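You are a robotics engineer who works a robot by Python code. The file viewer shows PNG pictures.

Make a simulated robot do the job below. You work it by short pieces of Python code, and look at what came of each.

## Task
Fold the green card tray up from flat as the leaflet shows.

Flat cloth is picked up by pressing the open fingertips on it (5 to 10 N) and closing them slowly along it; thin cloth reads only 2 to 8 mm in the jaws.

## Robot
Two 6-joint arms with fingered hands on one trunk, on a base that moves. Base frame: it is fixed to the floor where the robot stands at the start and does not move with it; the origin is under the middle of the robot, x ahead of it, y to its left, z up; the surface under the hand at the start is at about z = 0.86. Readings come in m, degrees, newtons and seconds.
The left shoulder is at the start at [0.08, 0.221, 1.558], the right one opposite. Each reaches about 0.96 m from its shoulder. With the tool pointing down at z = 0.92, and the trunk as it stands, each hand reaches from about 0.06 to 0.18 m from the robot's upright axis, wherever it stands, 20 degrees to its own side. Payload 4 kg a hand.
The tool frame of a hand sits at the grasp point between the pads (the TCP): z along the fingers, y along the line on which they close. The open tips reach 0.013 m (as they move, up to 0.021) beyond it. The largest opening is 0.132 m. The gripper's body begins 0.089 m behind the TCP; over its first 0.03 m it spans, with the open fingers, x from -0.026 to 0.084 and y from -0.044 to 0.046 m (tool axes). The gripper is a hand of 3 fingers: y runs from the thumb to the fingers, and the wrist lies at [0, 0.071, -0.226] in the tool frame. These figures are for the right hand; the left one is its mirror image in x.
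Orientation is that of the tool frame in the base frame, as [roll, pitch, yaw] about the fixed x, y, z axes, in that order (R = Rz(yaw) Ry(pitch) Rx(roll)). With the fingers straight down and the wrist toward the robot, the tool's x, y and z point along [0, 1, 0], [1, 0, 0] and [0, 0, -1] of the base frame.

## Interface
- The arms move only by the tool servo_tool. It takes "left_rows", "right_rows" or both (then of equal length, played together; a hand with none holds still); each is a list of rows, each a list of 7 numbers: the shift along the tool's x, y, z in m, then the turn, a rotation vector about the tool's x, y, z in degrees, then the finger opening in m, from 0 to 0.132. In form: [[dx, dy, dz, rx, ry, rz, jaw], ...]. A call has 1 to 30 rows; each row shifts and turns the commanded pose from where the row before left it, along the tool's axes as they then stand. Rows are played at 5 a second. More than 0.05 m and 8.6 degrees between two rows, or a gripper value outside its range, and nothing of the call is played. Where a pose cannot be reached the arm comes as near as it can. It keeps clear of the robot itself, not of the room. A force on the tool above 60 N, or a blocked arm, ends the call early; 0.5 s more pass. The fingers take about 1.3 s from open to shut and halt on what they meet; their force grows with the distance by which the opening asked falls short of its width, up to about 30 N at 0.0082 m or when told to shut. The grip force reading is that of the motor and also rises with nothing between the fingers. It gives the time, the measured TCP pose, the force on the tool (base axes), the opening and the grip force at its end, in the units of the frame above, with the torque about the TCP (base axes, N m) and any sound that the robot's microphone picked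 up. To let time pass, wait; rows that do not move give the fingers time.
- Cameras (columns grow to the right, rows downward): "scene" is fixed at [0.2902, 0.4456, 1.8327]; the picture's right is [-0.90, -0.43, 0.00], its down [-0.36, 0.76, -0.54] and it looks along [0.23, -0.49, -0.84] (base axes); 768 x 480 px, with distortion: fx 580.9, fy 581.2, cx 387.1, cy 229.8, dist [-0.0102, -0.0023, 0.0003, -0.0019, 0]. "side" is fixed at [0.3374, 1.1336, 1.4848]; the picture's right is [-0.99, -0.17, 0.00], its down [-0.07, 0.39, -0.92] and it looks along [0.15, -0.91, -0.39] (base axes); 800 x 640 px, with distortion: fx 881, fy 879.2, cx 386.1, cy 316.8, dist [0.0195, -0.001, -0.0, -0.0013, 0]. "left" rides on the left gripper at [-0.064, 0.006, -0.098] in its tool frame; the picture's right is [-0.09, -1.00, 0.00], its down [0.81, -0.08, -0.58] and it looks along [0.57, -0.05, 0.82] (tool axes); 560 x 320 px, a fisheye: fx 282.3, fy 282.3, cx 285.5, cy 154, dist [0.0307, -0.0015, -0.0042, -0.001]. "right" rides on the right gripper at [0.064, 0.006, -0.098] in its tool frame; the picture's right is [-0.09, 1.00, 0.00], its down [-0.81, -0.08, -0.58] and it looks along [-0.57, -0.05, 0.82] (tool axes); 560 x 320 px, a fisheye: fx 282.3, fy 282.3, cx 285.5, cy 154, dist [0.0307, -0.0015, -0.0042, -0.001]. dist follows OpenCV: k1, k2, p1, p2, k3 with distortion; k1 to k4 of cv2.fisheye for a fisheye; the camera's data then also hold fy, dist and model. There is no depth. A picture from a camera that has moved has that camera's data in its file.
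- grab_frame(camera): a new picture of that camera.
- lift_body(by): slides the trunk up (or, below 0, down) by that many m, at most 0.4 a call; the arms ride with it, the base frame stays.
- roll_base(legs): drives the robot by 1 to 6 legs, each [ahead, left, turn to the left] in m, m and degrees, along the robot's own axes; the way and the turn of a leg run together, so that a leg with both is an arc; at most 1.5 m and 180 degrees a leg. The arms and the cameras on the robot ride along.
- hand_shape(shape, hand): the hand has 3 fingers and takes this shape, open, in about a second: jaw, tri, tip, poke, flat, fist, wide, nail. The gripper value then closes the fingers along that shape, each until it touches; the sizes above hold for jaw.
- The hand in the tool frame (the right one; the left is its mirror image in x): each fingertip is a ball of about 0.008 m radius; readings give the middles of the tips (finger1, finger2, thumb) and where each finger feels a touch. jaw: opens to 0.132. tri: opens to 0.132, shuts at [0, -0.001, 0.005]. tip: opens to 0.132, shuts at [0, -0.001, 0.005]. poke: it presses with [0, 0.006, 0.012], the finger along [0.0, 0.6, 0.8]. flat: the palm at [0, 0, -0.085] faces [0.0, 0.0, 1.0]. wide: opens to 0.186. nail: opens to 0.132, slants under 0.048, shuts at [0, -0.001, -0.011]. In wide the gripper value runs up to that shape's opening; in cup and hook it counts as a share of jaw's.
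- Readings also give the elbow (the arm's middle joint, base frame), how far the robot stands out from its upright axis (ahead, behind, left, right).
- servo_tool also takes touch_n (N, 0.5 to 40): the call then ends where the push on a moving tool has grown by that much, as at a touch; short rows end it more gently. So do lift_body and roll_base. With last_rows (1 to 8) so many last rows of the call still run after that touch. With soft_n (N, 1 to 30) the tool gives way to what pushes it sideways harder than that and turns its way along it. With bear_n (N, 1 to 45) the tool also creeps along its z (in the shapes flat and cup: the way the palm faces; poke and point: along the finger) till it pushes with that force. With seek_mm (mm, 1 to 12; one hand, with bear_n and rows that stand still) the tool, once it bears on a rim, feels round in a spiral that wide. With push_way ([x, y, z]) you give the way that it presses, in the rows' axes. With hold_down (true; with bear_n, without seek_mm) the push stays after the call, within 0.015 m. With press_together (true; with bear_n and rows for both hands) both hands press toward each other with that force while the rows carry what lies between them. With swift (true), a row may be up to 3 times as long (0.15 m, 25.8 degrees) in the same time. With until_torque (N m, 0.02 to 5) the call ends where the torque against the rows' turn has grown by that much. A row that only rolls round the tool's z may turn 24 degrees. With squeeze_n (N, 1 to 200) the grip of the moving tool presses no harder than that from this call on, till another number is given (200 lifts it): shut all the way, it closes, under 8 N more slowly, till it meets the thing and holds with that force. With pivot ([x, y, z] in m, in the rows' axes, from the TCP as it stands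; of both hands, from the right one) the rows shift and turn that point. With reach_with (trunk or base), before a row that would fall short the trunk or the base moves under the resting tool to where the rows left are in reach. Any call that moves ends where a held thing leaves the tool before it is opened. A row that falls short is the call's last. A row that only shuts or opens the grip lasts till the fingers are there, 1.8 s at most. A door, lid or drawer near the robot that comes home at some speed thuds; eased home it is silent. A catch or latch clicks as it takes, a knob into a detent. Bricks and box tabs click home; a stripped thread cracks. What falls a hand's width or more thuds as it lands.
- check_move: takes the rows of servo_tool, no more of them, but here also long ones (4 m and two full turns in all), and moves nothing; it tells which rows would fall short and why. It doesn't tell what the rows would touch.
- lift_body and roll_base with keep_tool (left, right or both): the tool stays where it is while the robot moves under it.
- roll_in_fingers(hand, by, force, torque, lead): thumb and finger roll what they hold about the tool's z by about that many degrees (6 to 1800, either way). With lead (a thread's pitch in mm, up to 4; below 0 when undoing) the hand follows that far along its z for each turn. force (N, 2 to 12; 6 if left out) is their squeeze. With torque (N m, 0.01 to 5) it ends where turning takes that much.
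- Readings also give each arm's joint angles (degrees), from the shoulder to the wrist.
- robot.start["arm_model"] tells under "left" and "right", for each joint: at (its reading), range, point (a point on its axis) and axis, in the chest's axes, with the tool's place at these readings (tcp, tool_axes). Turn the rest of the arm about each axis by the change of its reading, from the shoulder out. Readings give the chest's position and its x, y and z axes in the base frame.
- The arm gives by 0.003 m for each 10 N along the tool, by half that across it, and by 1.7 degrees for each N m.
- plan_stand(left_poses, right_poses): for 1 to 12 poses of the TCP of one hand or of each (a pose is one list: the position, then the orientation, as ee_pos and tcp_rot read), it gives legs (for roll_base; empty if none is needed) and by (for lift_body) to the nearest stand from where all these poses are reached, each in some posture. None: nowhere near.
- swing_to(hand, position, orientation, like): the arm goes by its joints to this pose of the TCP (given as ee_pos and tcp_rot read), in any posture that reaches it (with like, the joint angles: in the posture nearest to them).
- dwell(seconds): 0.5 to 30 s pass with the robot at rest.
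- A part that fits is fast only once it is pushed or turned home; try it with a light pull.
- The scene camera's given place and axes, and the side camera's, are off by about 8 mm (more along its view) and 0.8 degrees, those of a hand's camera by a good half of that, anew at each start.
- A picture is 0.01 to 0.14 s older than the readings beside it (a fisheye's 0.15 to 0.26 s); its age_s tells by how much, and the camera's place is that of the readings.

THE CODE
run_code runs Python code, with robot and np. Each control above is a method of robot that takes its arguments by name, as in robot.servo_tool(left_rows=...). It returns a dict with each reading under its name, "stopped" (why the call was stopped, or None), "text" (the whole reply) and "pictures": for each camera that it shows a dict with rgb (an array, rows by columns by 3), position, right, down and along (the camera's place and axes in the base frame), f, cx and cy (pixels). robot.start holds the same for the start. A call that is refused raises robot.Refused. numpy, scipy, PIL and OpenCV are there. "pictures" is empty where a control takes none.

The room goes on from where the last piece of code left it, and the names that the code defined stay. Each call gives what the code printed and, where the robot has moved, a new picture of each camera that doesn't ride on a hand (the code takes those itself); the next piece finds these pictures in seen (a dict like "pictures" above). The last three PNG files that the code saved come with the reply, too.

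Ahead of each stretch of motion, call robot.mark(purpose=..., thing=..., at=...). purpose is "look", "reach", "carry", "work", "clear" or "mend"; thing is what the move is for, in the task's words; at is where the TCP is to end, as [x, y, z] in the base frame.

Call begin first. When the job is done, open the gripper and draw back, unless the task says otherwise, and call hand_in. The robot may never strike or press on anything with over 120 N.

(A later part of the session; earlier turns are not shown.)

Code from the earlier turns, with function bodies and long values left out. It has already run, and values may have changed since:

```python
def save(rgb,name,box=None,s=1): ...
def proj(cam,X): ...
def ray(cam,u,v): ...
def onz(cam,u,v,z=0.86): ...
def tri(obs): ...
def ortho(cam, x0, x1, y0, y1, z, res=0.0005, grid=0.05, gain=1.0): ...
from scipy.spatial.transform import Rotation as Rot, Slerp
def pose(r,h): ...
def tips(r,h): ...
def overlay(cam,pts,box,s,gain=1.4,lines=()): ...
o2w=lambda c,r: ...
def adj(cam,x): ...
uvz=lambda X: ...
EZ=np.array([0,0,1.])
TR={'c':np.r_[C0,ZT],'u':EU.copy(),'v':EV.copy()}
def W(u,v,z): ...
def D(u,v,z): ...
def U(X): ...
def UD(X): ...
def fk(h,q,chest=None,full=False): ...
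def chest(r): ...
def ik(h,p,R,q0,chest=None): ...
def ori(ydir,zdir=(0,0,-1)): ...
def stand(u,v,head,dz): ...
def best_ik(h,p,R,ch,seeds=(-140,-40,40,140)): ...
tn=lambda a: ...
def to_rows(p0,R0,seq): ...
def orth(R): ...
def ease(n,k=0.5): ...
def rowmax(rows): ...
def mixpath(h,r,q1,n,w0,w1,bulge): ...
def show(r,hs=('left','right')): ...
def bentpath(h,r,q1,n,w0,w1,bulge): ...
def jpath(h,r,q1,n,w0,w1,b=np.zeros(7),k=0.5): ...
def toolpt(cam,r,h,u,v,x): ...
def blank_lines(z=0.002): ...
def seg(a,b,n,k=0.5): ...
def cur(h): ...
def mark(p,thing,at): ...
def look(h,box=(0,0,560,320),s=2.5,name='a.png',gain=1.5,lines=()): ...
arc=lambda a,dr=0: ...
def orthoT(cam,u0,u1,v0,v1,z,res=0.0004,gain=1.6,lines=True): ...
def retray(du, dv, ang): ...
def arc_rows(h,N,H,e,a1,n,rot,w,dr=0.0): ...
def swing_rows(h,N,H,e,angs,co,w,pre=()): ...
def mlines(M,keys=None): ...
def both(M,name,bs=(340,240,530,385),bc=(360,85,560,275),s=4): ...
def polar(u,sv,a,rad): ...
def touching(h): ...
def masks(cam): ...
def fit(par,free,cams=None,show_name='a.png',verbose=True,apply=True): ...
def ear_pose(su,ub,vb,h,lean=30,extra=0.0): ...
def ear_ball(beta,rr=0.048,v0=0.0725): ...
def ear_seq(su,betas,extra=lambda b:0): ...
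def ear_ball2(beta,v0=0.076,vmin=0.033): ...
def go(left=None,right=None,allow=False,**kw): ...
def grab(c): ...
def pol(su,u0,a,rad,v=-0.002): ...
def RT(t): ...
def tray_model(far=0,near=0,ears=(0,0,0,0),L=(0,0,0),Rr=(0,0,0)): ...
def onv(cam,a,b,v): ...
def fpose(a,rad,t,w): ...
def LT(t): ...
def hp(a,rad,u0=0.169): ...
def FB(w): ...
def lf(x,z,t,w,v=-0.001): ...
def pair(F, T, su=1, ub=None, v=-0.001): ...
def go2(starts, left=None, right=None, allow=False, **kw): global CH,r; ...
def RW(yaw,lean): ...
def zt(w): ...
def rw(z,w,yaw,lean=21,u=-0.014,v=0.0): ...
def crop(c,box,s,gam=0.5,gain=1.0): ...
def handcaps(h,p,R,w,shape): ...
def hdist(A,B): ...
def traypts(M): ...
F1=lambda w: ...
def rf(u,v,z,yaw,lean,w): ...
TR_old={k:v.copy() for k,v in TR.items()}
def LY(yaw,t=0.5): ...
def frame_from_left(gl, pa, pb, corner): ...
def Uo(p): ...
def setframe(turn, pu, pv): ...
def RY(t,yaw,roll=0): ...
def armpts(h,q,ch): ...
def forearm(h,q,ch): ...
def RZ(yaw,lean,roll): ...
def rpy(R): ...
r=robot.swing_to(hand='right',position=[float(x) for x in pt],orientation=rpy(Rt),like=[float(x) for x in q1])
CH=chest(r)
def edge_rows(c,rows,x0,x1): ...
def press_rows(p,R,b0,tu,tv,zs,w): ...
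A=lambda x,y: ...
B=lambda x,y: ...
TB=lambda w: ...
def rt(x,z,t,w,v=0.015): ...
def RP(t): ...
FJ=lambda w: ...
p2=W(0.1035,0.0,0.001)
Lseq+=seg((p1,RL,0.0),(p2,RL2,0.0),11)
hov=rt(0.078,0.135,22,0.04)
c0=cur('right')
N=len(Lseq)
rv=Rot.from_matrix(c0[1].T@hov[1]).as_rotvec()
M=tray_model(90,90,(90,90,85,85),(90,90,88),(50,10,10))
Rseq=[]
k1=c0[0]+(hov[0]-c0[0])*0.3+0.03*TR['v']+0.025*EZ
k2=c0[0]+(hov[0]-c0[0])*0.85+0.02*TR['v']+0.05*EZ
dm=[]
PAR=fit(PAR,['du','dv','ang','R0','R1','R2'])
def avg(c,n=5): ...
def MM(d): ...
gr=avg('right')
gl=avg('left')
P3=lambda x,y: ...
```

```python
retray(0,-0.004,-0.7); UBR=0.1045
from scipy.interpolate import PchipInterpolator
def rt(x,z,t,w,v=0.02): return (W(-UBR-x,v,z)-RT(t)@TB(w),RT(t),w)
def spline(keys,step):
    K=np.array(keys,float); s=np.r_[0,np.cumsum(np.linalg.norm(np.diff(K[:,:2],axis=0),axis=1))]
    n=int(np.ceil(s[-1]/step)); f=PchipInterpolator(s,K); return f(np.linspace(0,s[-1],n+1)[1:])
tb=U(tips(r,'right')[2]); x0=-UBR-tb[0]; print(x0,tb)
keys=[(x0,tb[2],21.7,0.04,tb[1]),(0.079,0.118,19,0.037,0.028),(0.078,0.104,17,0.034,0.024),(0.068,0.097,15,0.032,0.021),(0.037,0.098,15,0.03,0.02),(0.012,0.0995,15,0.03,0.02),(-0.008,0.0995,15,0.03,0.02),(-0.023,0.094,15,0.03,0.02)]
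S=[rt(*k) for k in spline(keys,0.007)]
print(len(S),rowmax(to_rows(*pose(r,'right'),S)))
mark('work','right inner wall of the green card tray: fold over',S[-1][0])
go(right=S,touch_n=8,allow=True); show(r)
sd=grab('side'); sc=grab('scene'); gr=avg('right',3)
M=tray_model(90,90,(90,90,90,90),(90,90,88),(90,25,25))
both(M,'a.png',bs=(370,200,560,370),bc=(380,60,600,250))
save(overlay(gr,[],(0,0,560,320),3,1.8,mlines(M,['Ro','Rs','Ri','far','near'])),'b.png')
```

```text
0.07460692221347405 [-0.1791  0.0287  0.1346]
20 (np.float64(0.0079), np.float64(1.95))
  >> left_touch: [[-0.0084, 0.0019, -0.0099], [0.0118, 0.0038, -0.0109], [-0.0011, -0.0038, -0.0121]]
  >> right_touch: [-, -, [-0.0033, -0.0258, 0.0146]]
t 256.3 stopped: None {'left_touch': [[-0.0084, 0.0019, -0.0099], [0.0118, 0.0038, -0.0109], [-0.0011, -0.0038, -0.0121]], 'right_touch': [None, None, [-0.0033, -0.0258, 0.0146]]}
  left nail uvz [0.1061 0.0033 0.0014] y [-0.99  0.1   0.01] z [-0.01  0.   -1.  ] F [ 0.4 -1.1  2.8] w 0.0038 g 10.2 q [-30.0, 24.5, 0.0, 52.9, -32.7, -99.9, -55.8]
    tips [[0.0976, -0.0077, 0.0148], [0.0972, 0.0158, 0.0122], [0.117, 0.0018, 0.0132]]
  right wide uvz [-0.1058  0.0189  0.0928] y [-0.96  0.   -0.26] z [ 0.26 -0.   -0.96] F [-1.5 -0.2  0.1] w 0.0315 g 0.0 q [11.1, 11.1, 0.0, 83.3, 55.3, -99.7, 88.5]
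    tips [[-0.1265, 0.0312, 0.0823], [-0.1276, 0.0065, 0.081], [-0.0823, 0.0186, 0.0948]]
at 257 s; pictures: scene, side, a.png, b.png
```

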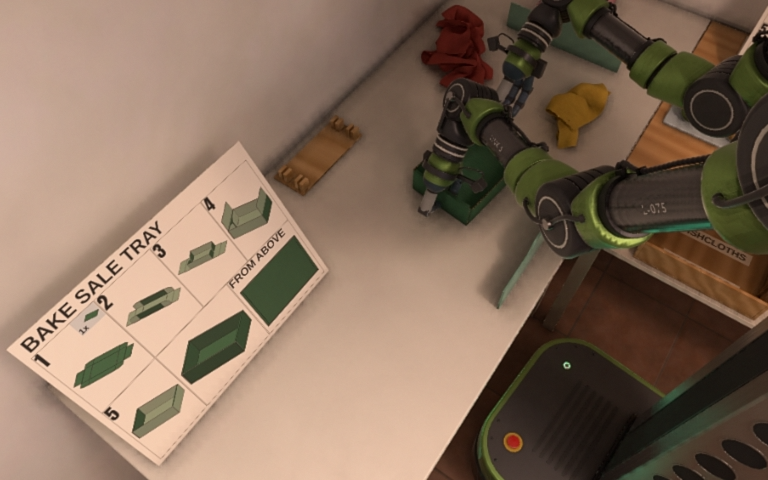

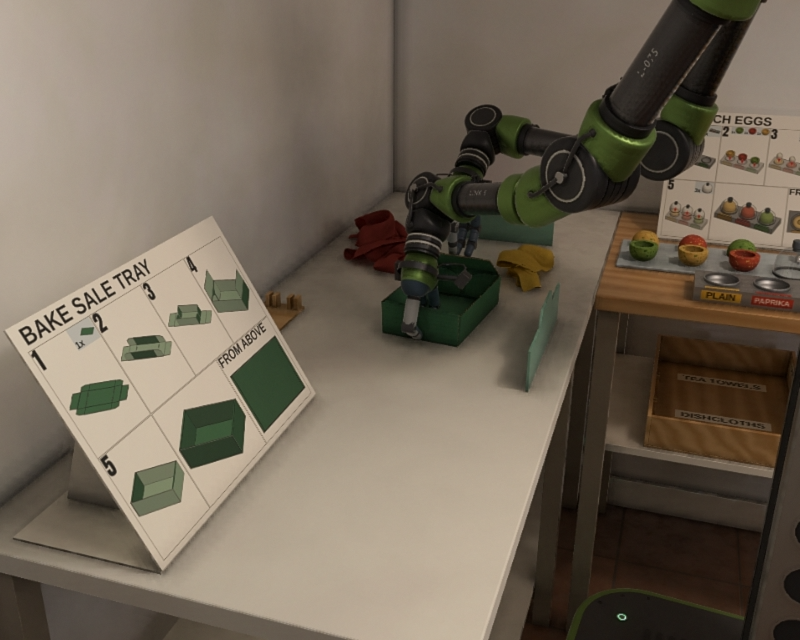

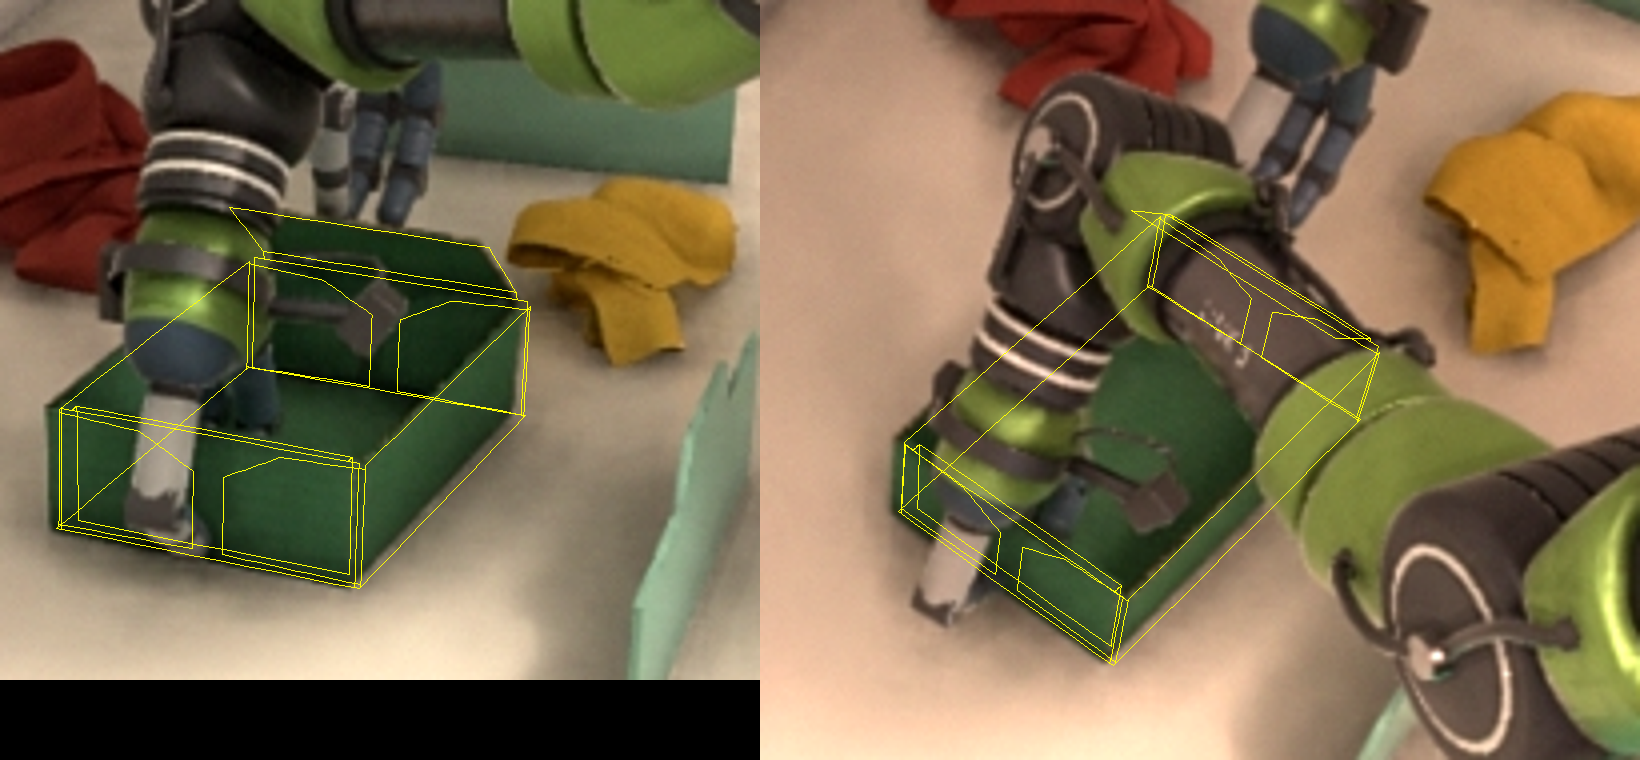

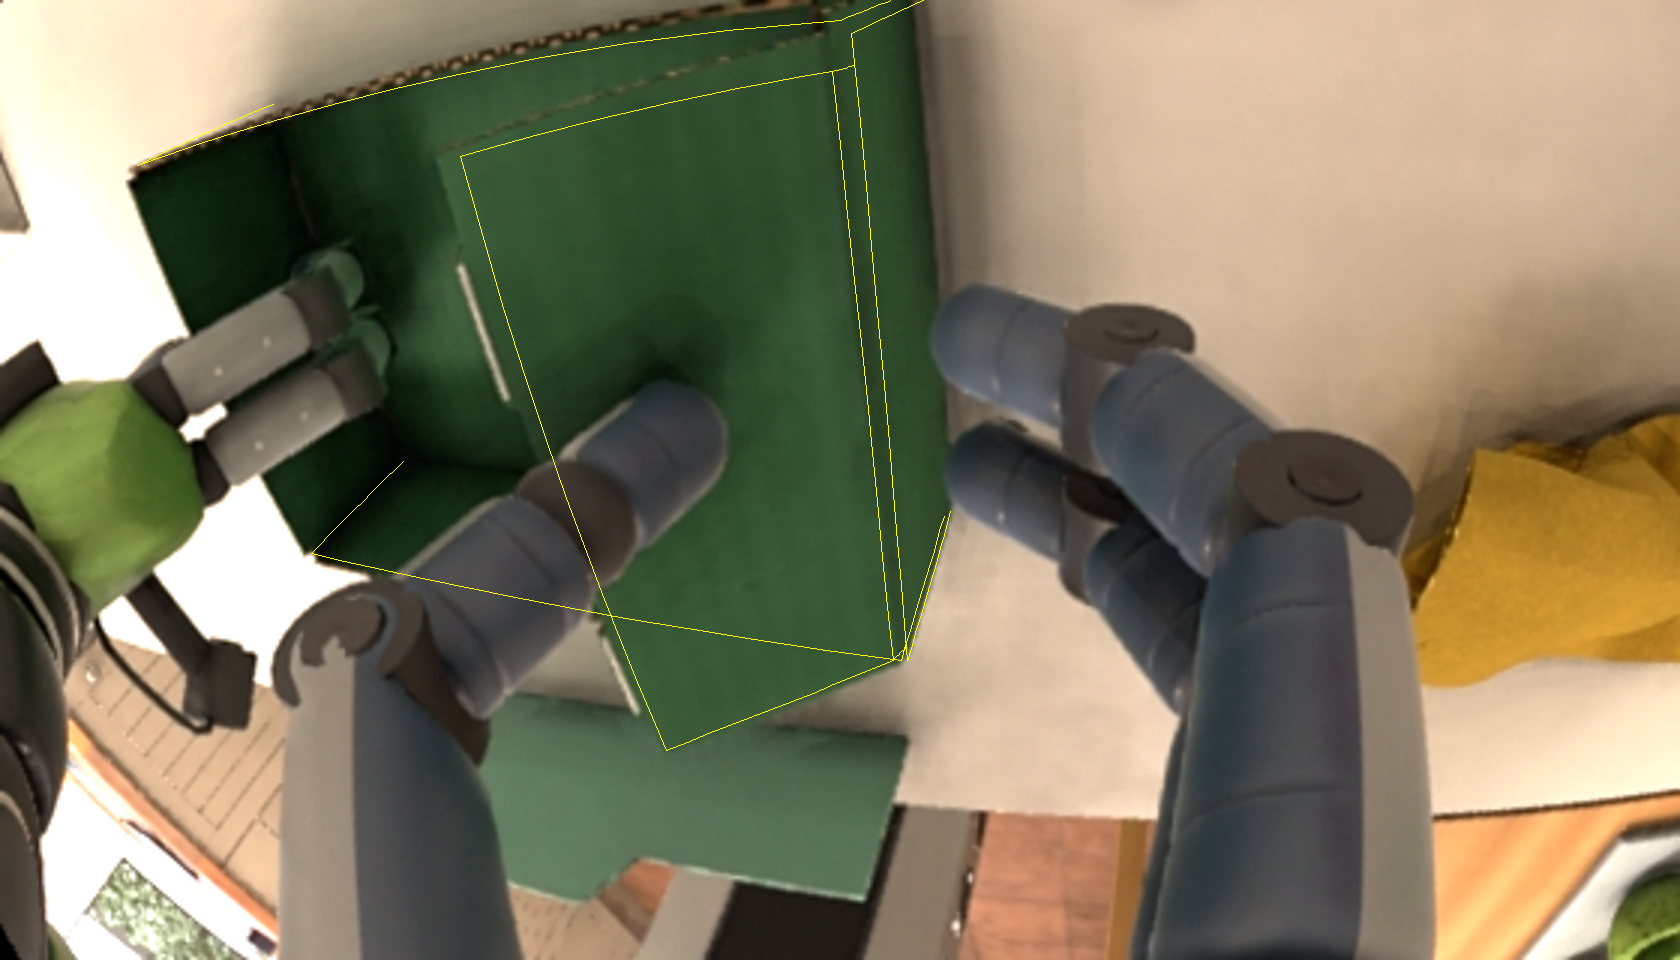

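```python
retray(0,0.002,0)
def rt2(xi,zi,t,xo,v=0.018):
    w=(xo-xi)/np.cos(np.radians(t))-0.0165
    return rt(xi,zi,t,w,v)
tb=U(tips(r,'right')[2]); print(tb)
keys=[(-UBR-tb[0],tb[2],15,0.022,tb[1]),(-0.026,0.080,16,0.018,0.018),(-0.0285,0.0675,18,0.0135,0.018),(-0.0295,0.058,17,0.012,0.018),(-0.0292,0.048,13,0.011,0.018),(-0.026,0.038,8,0.0103,0.018),(-0.0197,0.029,3,0.0098,0.018)]
S=[rt2(*k) for k in spline(keys,0.0045)]
print(len(S),rowmax(to_rows(*pose(r,'right'),S)),[round(s[2],4) for s in S])
mark('work','right inner wall of the green card tray: over the ears and down',S[-1][0])
go(right=S,touch_n=8,squeeze_n=12,allow=True); show(r)
sd=grab('side'); sc=grab('scene'); gr=avg('right',3)
M=tray_model(90,90,(90,90,90,90),(90,90,88),(90,75,85))
both(M,'a.png',bs=(370,200,560,370),bc=(380,60,600,250))
save(overlay(gr,[],(0,0,560,320),3,1.8,mlines(M,['Ro','Rs','Ri','far','near'])),'b.png')
```

```text
[-0.0823  0.0166  0.0948]
16 (np.float64(0.0047), np.float64(2.11)) [np.float64(0.0295), np.float64(0.0295), np.float64(0.0294), np.float64(0.0291), np.float64(0.0285), np.float64(0.0279), np.float64(0.0275), np.float64(0.0273), np.float64(0.0267), np.float64(0.0257), np.float64(0.0248), np.float64(0.0233), np.float64(0.0212), np.float64(0.0189), np.float64(0.0162), np.float64(0.013)]
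  >> left_touch: [[-0.0078, 0.0014, -0.0105], [0.0122, 0.004, -0.01], [-0.0014, -0.0031, -0.0123]]
  >> right_touch: [[0.0109, 0.0043, 0.0026], [-0.0118, 0.0055, 0.0038], [-0.0007, -0.0076, 0.0029]]
t 260.4 stopped: None {'left_touch': [[-0.0078, 0.0014, -0.0105], [0.0122, 0.004, -0.01], [-0.0014, -0.0031, -0.0123]], 'right_touch': [[0.0109, 0.0043, 0.0026], [-0.0118, 0.0055, 0.0038], [-0.0007, -0.0076, 0.0029]]}
  left nail uvz [0.1061 0.0015 0.0016] y [-0.99  0.1   0.01] z [-0.01  0.   -1.  ] F [-1.5 -0.4  2.1] w 0.0036 g 9.9 q [-30.0, 24.6, 0.0, 52.8, -32.7, -99.8, -55.8]
    tips [[0.0976, -0.0095, 0.015], [0.0972, 0.014, 0.0124], [0.1169, -0.0, 0.0134]]
  right wide uvz [-0.0994  0.0203  0.034 ] y [-1.   -0.   -0.05] z [ 0.05  0.   -1.  ] F [ 3.2 -0.1  2.8] w 0.0169 g 11.7 q [4.6, 11.1, 0.0, 77.3, 42.9, -90.2, 87.2]
    tips [[-0.1102, 0.0311, 0.0298], [-0.1098, 0.0086, 0.031], [-0.0851, 0.0203, 0.0332]]
at 261 s; pictures: scene, side, a.png, b.png
```

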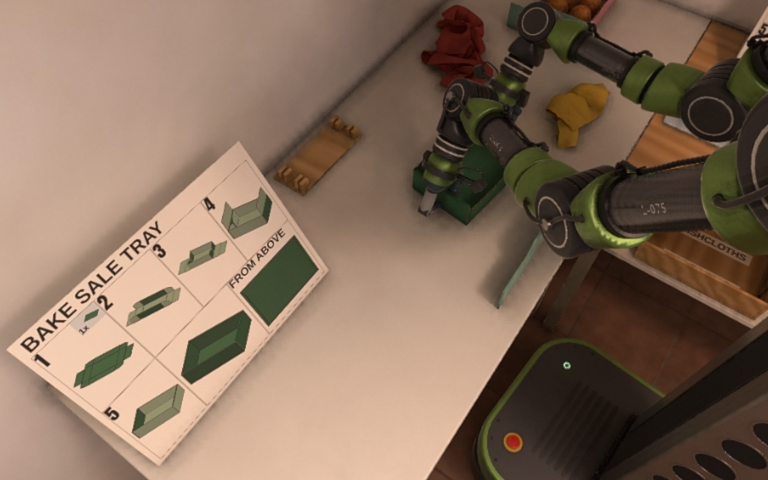

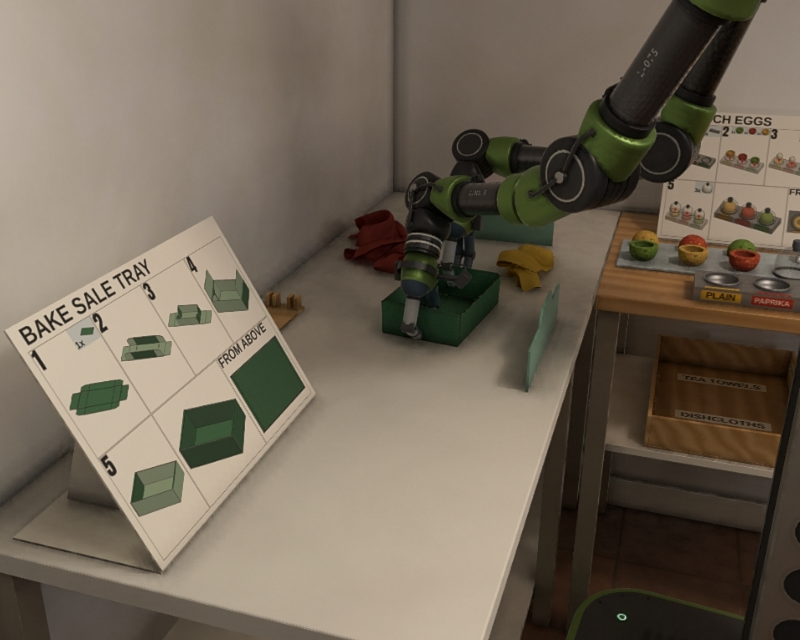

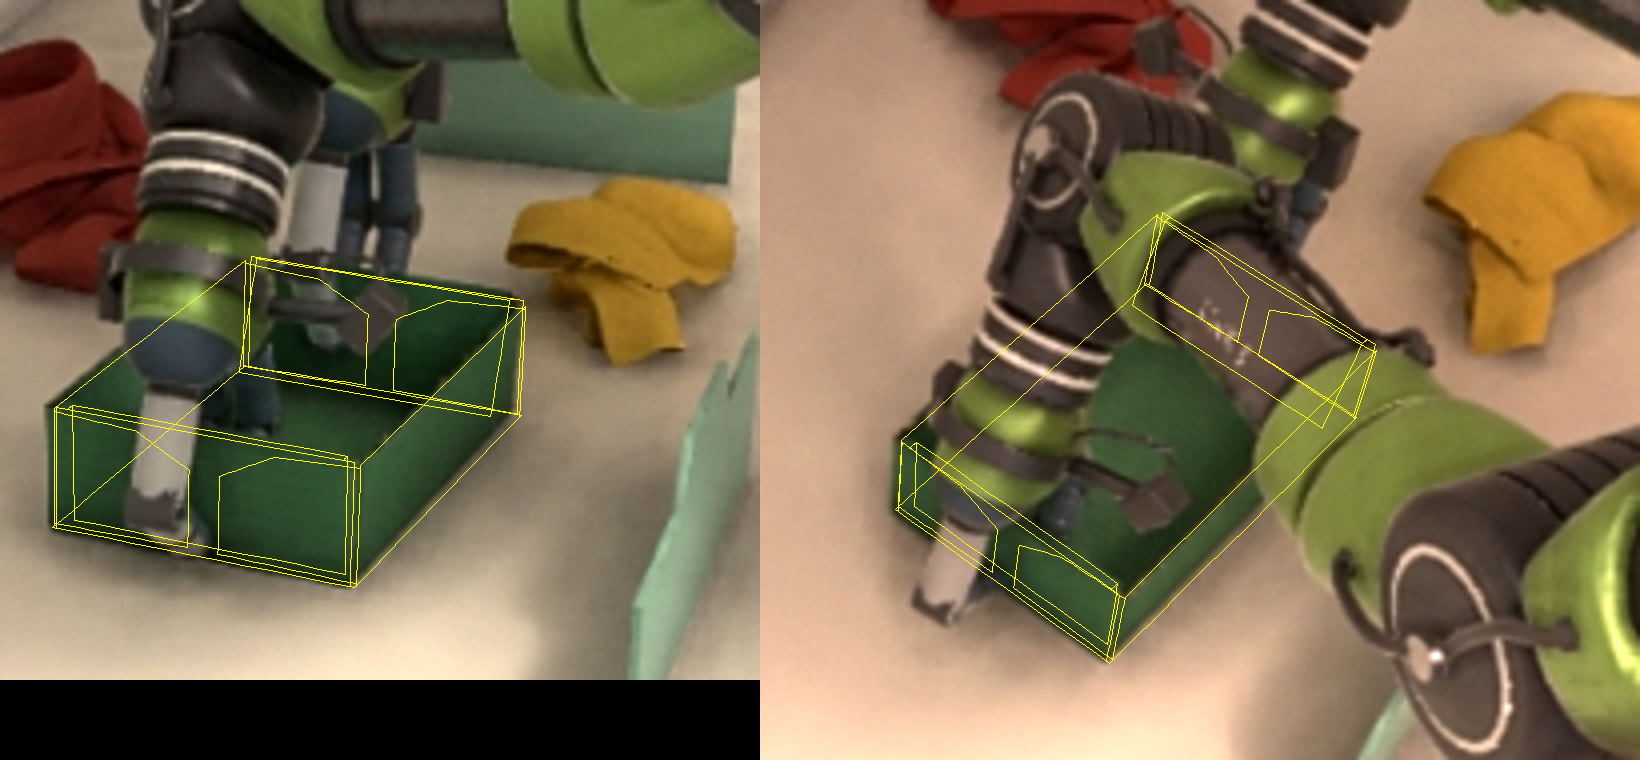

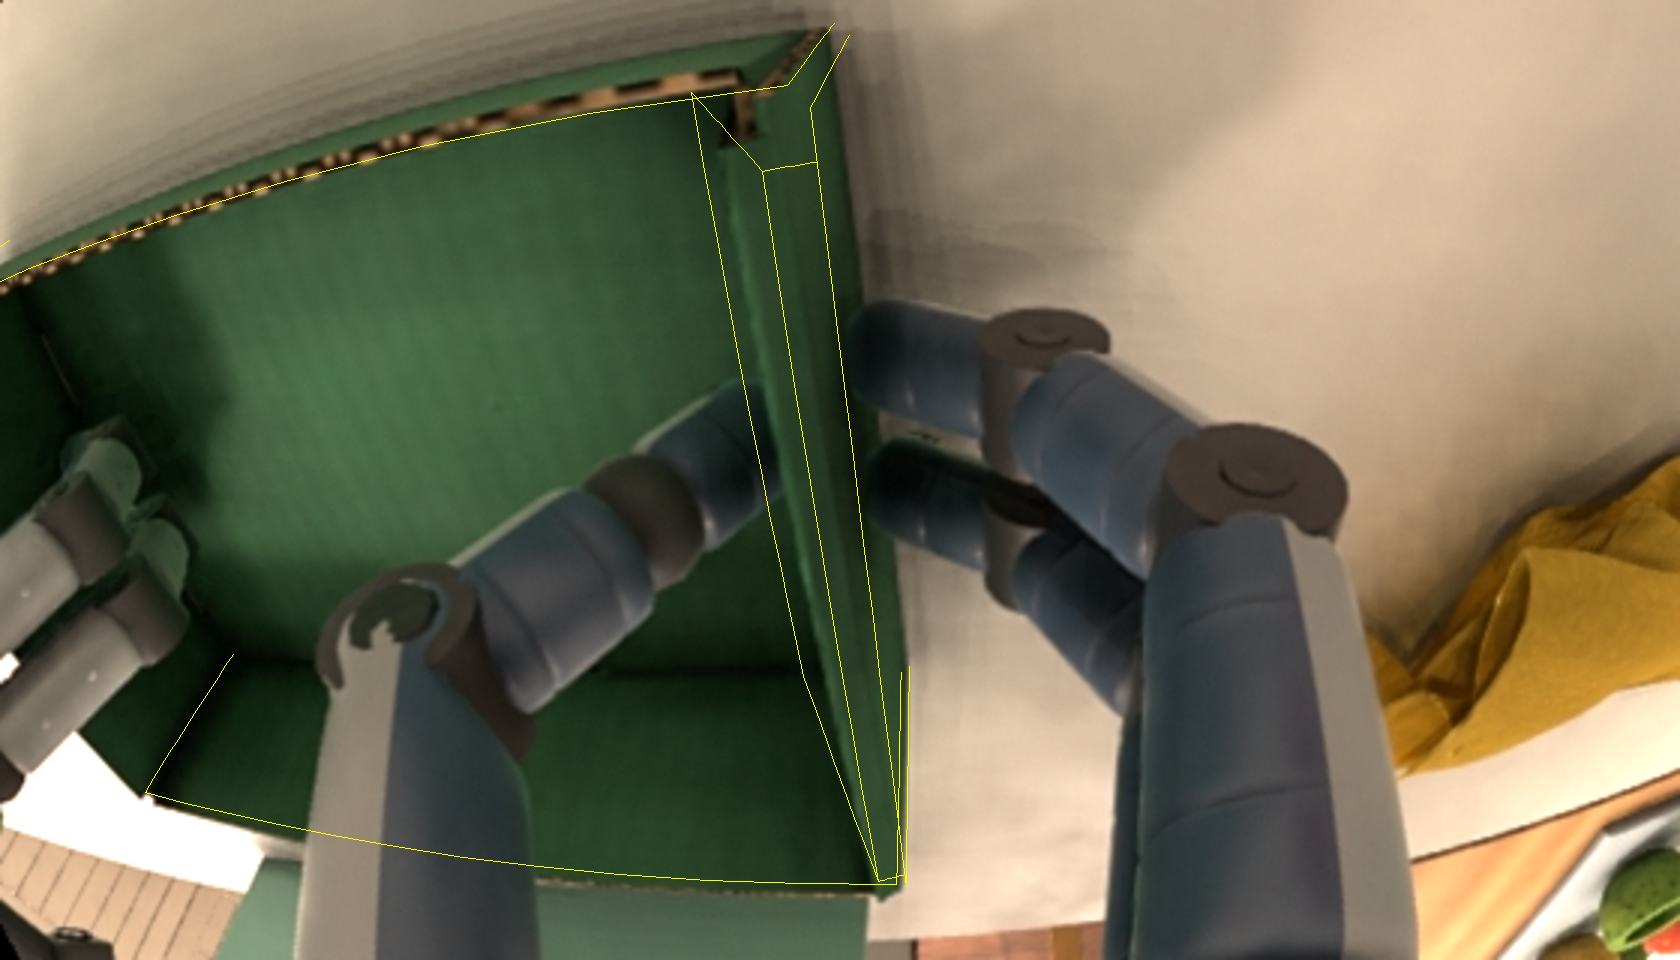

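```python
p,R=pose(r,'right')
tgt=(W(-0.0997,0.020,0.029),RT(0.3),0.0)
S=seg((p,R,0.013),tgt,6)
mark('work','right inner wall of the green card tray: press out against the ears',tgt[0])
go(right=S+[tgt]*2,squeeze_n=20,allow=True); show(r)
sd=grab('side'); sc=grab('scene'); gr=avg('right',4)
save(crop(gr,(0,0,560,320),3,0.6,1.3),'b.png')
save(crop(gr,(200,0,320,110),9,0.55,1.4),'c.png')
save(crop(sd,(400,230,520,340),9,0.55,1.4),'a.png')
```

```text
>> left_mean force: [1.13, -0.63, 1.88]
  >> left_touch: [[-0.0096, 0.0021, -0.0106], [0.0117, 0.0041, -0.0117], [0.0, -0.0033, -0.0121]]
  >> right_mean force: [-1.51, -1.97, 9.36]
  >> right_touch: [[0.0113, 0.0026, 0.0028], [-0.0123, 0.0037, 0.0032], [-0.0003, -0.0033, 0.0009]]
t 262.8 stopped: None {'left_touch': [[-0.0096, 0.0021, -0.0106], [0.0117, 0.0041, -0.0117], [0.0, -0.0033, -0.0121]], 'right_touch': [[0.0113, 0.0026, 0.0028], [-0.0123, 0.0037, 0.0032], [-0.0003, -0.0033, 0.0009]]}
  left nail uvz [0.1061 0.0013 0.0016] y [-0.99  0.1   0.01] z [-0.01  0.   -1.  ] F [0.1 1.7 2.4] w 0.0036 g 10.0 q [-30.0, 24.7, 0.0, 52.6, -32.7, -99.8, -55.8]
    tips [[0.0975, -0.0097, 0.015], [0.0972, 0.0139, 0.0124], [0.1169, -0.0002, 0.0134]]
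  right wide uvz [-0.1009  0.0187  0.0318] y [-1. -0. -0.] z [-0.    0.01 -1.  ] F [-2.3 -0.5  9.8] w 0.0127 g 20.3 q [3.2, 10.9, 0.0, 77.7, 40.0, -89.0, 88.2]
    tips [[-0.1087, 0.0313, 0.0281], [-0.1098, 0.0075, 0.0289], [-0.0919, 0.0193, 0.0308]]
at 263 s; pictures: scene, side, b.png, c.png, a.png
```

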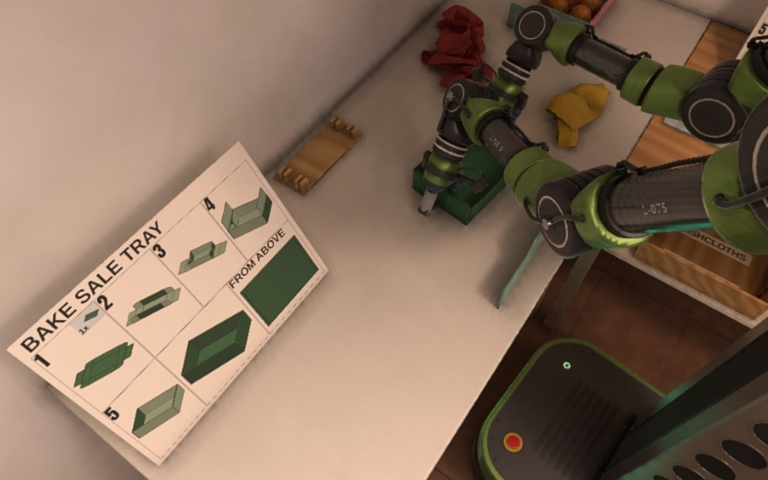

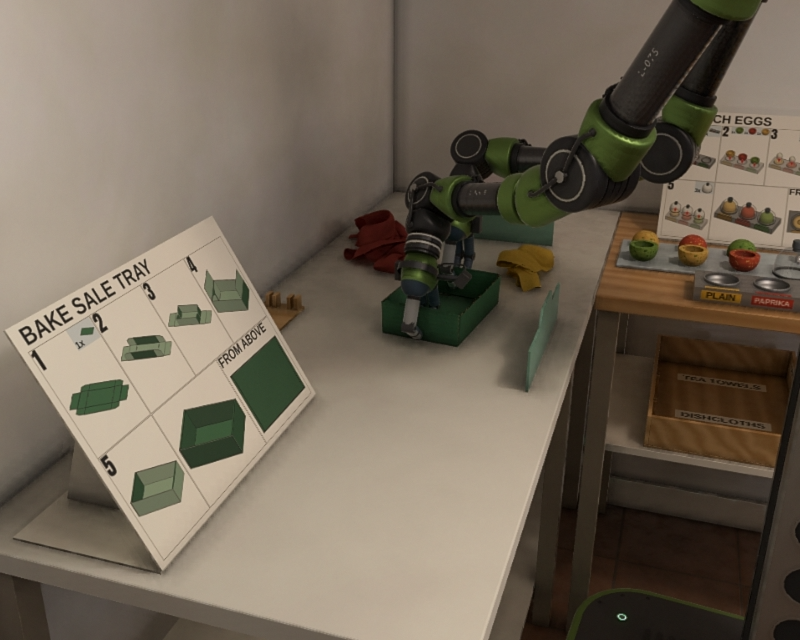

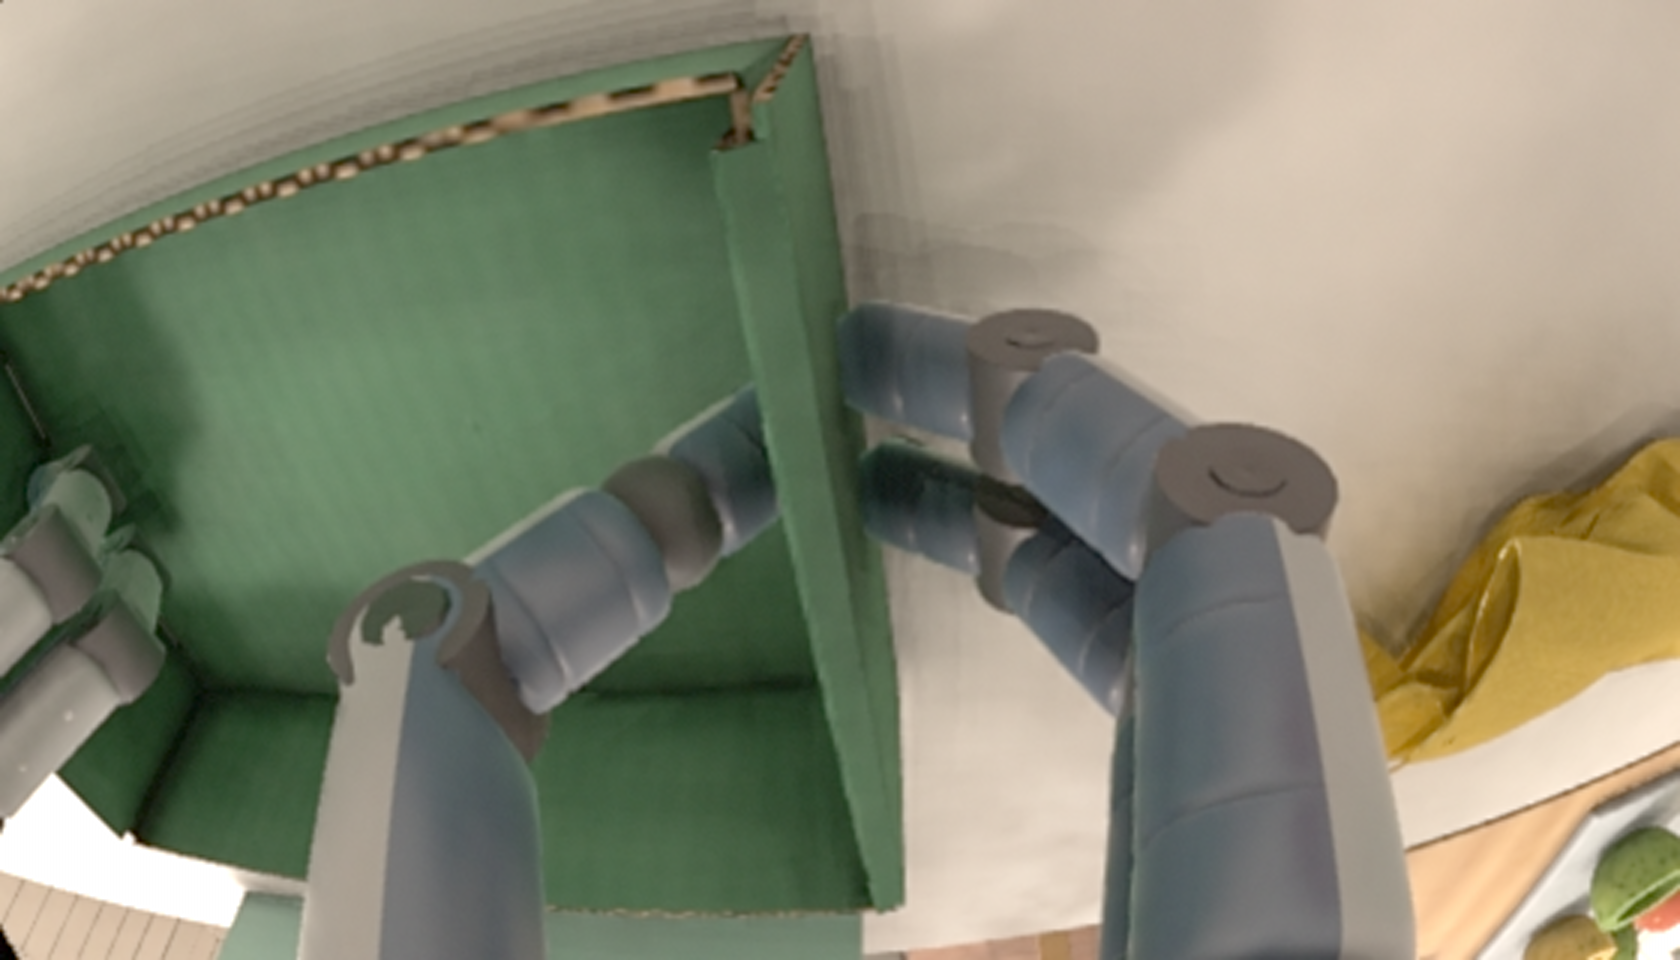

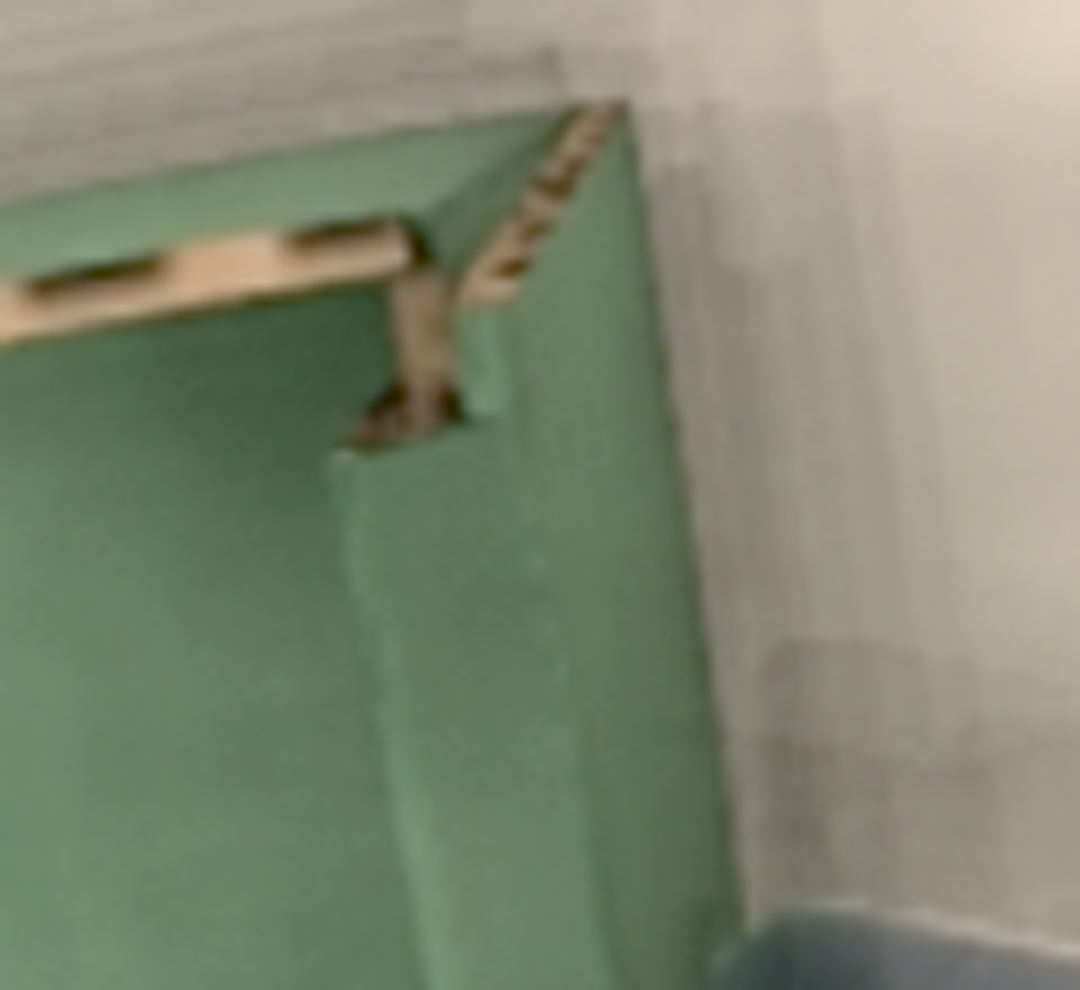

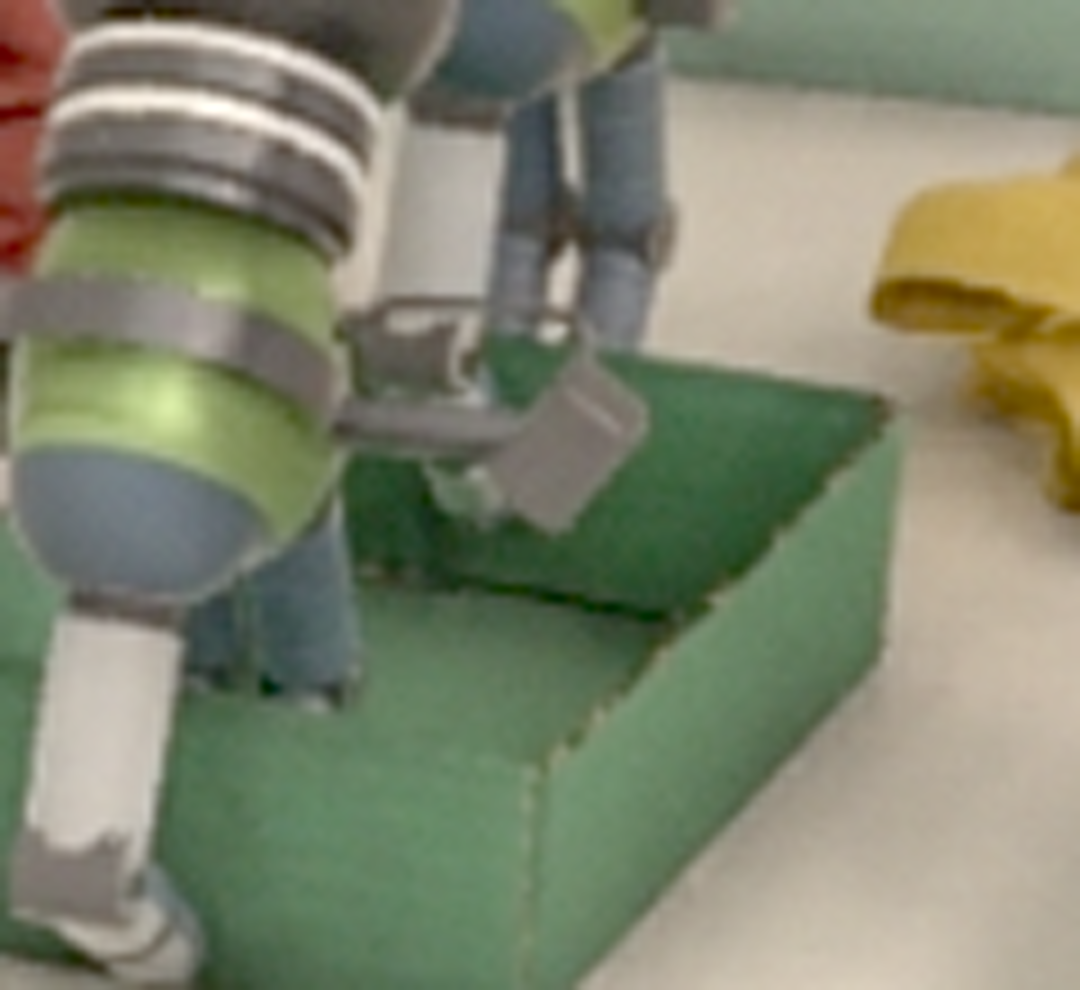

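```python
C9=lambda x,y:(200+x/9-0.5,y/9-0.5)
print('cam',U(gr['position']))
for nm,z,pts in (('inner edge',0.0605,[C9(335,460),C9(425,985),P3(785,520),P3(872,905)]),('outer edge',0.0585,[C9(505,420),C9(612,985),P3(850,600),P3(903,905)]),('base',0.0,[C9(628,105),C9(745,920),P3(890,620)]),('far wall',0.058,[C9(405,240),P3(300,183)])):
    print(nm,[U(onz(gr,a,b,0.86+z)).round(4).tolist() for a,b in pts])
qR=r['right_joint angles']; pR,RR=pose(r,'right')
HR=np.vstack([handcaps('right',pR,RR,0.004,'wide'),forearm('right',qR,CH)])
def lp(u,v,z,t,w): return (W(u,v,z)-LT(t)@FJ(w),LT(t),w)
pL,RL=pose(r,'left')
for t,w in((15,0.085),(20,0.085),(24,0.075),(28,0.07)):
    for v in(-0.04,-0.044):
        P=lp(-0.099,v,0.066,t,w); q,e=best_ik('left',*P[:2],CH)
        H=np.vstack([handcaps('left',*P,'jaw'),forearm('left',q,CH)])
        mid=lp(0.04,-0.02,0.12,10,0.085)
        c=robot.check_move(left_rows=to_rows(pL,RL,[(pL+0.09*EZ,RL,0.02),lp(-0.099,v,0.09,t,w),P]))['text'].split('\n')[0]
        print(t,w,v,q.round(0),hdist(H,HR),hdist(H[60:],HR[60:]),c[:150])
```

```text
cam [-0.1104  0.082   0.1318]
inner edge [[-0.0964, 0.0659, 0.0605], [-0.0964, 0.049, 0.0605], [-0.0971, 0.026, 0.0605], [-0.0986, -0.0667, 0.0605]]
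outer edge [[-0.1012, 0.066, 0.0585], [-0.102, 0.0474, 0.0585], [-0.1027, 0.0115, 0.0585], [-0.1041, -0.0716, 0.0585]]
base [[-0.1021, 0.0689, 0.0], [-0.1032, 0.0231, 0.0], [-0.1046, -0.0517, 0.0]]
far wall [[-0.099, 0.0715, 0.058], [-0.0534, 0.0704, 0.058]]
15 0.085 -0.04 [ -42.   25.    0.   64.  -20. -104.  -53.] (0.0071, np.int64(2), np.int64(9)) (0.0221, np.int64(2), np.int64(2)) every row is in reach
15 0.085 -0.044 [ -42.   24.    0.   65.  -20. -105.  -53.] (0.011, np.int64(2), np.int64(9)) (0.0223, np.int64(2), np.int64(2)) every row is in reach
20 0.085 -0.04 [ -40.   22.    0.   67.  -16. -101.  -54.] (0.0088, np.int64(2), np.int64(9)) (0.0399, np.int64(2), np.int64(2)) every row is in reach
20 0.085 -0.044 [ -40.   22.    0.   68.  -16. -102.  -54.] (0.0125, np.int64(2), np.int64(9)) (0.0401, np.int64(2), np.int64(2)) every row is in reach
24 0.075 -0.04 [-39.  21.   0.  68. -13. -99. -54.] (0.0088, np.int64(2), np.int64(9)) (0.05, np.int64(2), np.int64(2)) every row is in reach
24 0.075 -0.044 [-39.  21.   0.  69. -13. -99. -54.] (0.0125, np.int64(2), np.int64(9)) (0.0502, np.int64(2), np.int64(2)) every row is in reach
28 0.07 -0.04 [-38.  20.   0.  69. -10. -96. -55.] (0.0094, np.int64(2), np.int64(9)) (0.0621, np.int64(2), np.int64(2)) every row is in reach
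28 0.07 -0.044 [-38.  19.   0.  70. -10. -96. -55.] (0.0131, np.int64(2), np.int64(9)) (0.0622, np.int64(2), np.int64(2)) every row is in reach
at 263 s; pictures: scene, side
```

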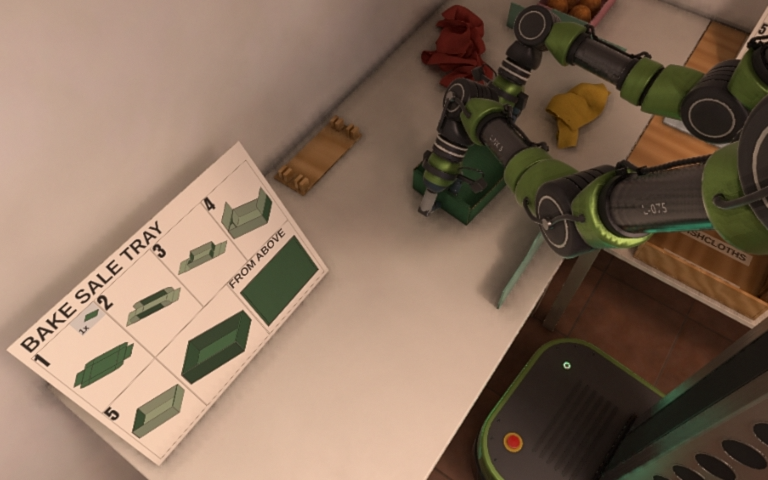

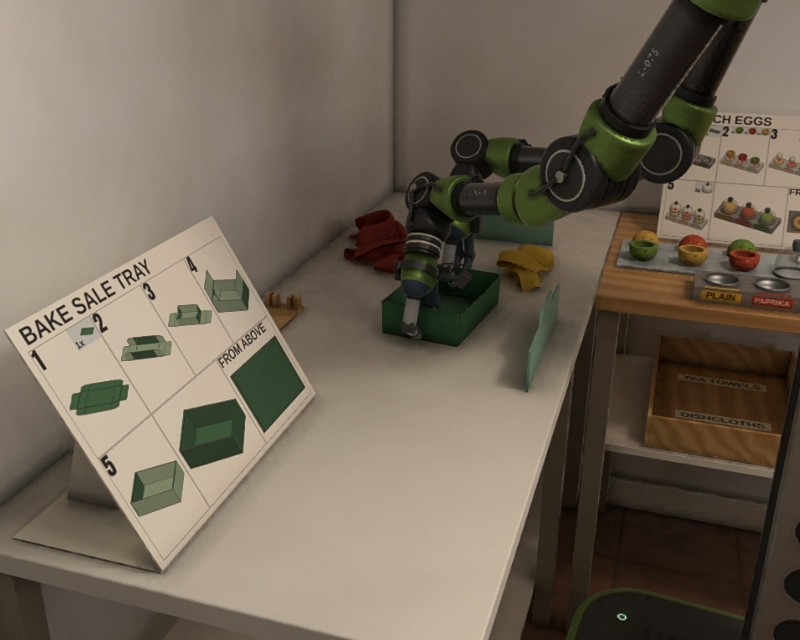

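```python
c_=W(-0.1,0.019,0); retray(0,0,-1.0); TR['c']=TR['c']+(c_-W(-0.1,0.019,0))
pL,RL=pose(r,'left')
hovL=lp(-0.0985,-0.043,0.093,20,0.085)
a0=pL; a1=pL+0.072*EZ
S=[(pL,RL,0.012),(pL+0.003*EZ,RL,0.02)]
for z in (0.011,0.024,0.04,0.056,0.069): S.append((pL+z*EZ,RL,0.022))
b0=pL+0.069*EZ; k1=b0+0.035*EZ-0.01*TR['u']; k2=hovL[0]+0.04*TR['u']+0.025*EZ-0.004*TR['v']
rv=Rot.from_matrix(RL.T@hovL[1]).as_rotvec()
ts=np.sin(np.linspace(0,1,13)[1:]*np.pi/2)**1.15
for t in ts: S.append(((1-t)**3*b0+3*t*(1-t)**2*k1+3*t*t*(1-t)*k2+t**3*hovL[0],RL@Rot.from_rotvec(rv*t).as_matrix(),0.022+(0.05-0.022)*t))
M=tray_model(90,90,(90,90,90,90),(90,90,90),(90,75,105)); TP=traypts(M)
print(len(S),rowmax(to_rows(pL,RL,S)))
print([hdist(handcaps('left',*s,'nail'),TP)[0] for s in S]); print([hdist(handcaps('left',*s,'nail'),HR)[0] for s in S])
print(hdist(handcaps('left',*hovL[:2],0.132,'jaw'),HR),hdist(handcaps('left',*hovL[:2],0.132,'jaw'),TP))
mark('reach','top of the right end wall of the green card tray',hovL[0])
go(left=S,squeeze_n=200,allow=True); show(r)
```

```text
19 (np.float64(0.024), np.float64(2.41))
[-0.0004, 0.0036, 0.0046, 0.004, 0.0003, 0.0044, 0.0151, 0.0246, 0.0284, 0.0329, 0.0401, 0.0478, 0.0455, 0.039, 0.0332, 0.0287, 0.0256, 0.024, 0.0235]
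[0.0664, 0.0681, 0.073, 0.0815, 0.0863, 0.0893, 0.0933, 0.0932, 0.082, 0.066, 0.0483, 0.0317, 0.0186, 0.011, 0.0084, 0.0084, 0.0067, 0.0054, 0.0051]
(0.007, np.int64(1), np.int64(10)) (0.0146, np.int64(6), np.int64(72))
  >> right_touch: [[0.0108, 0.0035, 0.0031], [-0.012, 0.0032, 0.002], [0.0007, -0.0024, 0.0007]]
t 267.6 stopped: None {'right_touch': [[0.0108, 0.0035, 0.0031], [-0.012, 0.0032, 0.002], [0.0007, -0.0024, 0.0007]]}
  left nail uvz [-0.0492 -0.0429  0.0799] y [-0.94  0.    0.33] z [-0.33  0.   -0.94] F [-0.6 -0.6 -0.2] w 0.0495 g 0.1 q [-40.5, 21.3, 0.0, 72.9, -16.4, -106.7, -53.8]
    tips [[-0.0772, -0.055, 0.0997], [-0.077, -0.0306, 0.0998], [-0.0134, -0.0436, 0.0791]]
  right wide uvz [-0.1007  0.0188  0.0318] y [-1.   -0.02 -0.  ] z [-0.    0.01 -1.  ] F [-2.2 -0.4  9.5] w 0.0121 g 20.2 q [3.2, 10.9, 0.0, 77.6, 40.0, -89.0, 88.2]
    tips [[-0.1088, 0.0312, 0.0281], [-0.1095, 0.0074, 0.0289], [-0.0917, 0.0195, 0.0308]]
at 268 s; pictures: scene, side
```

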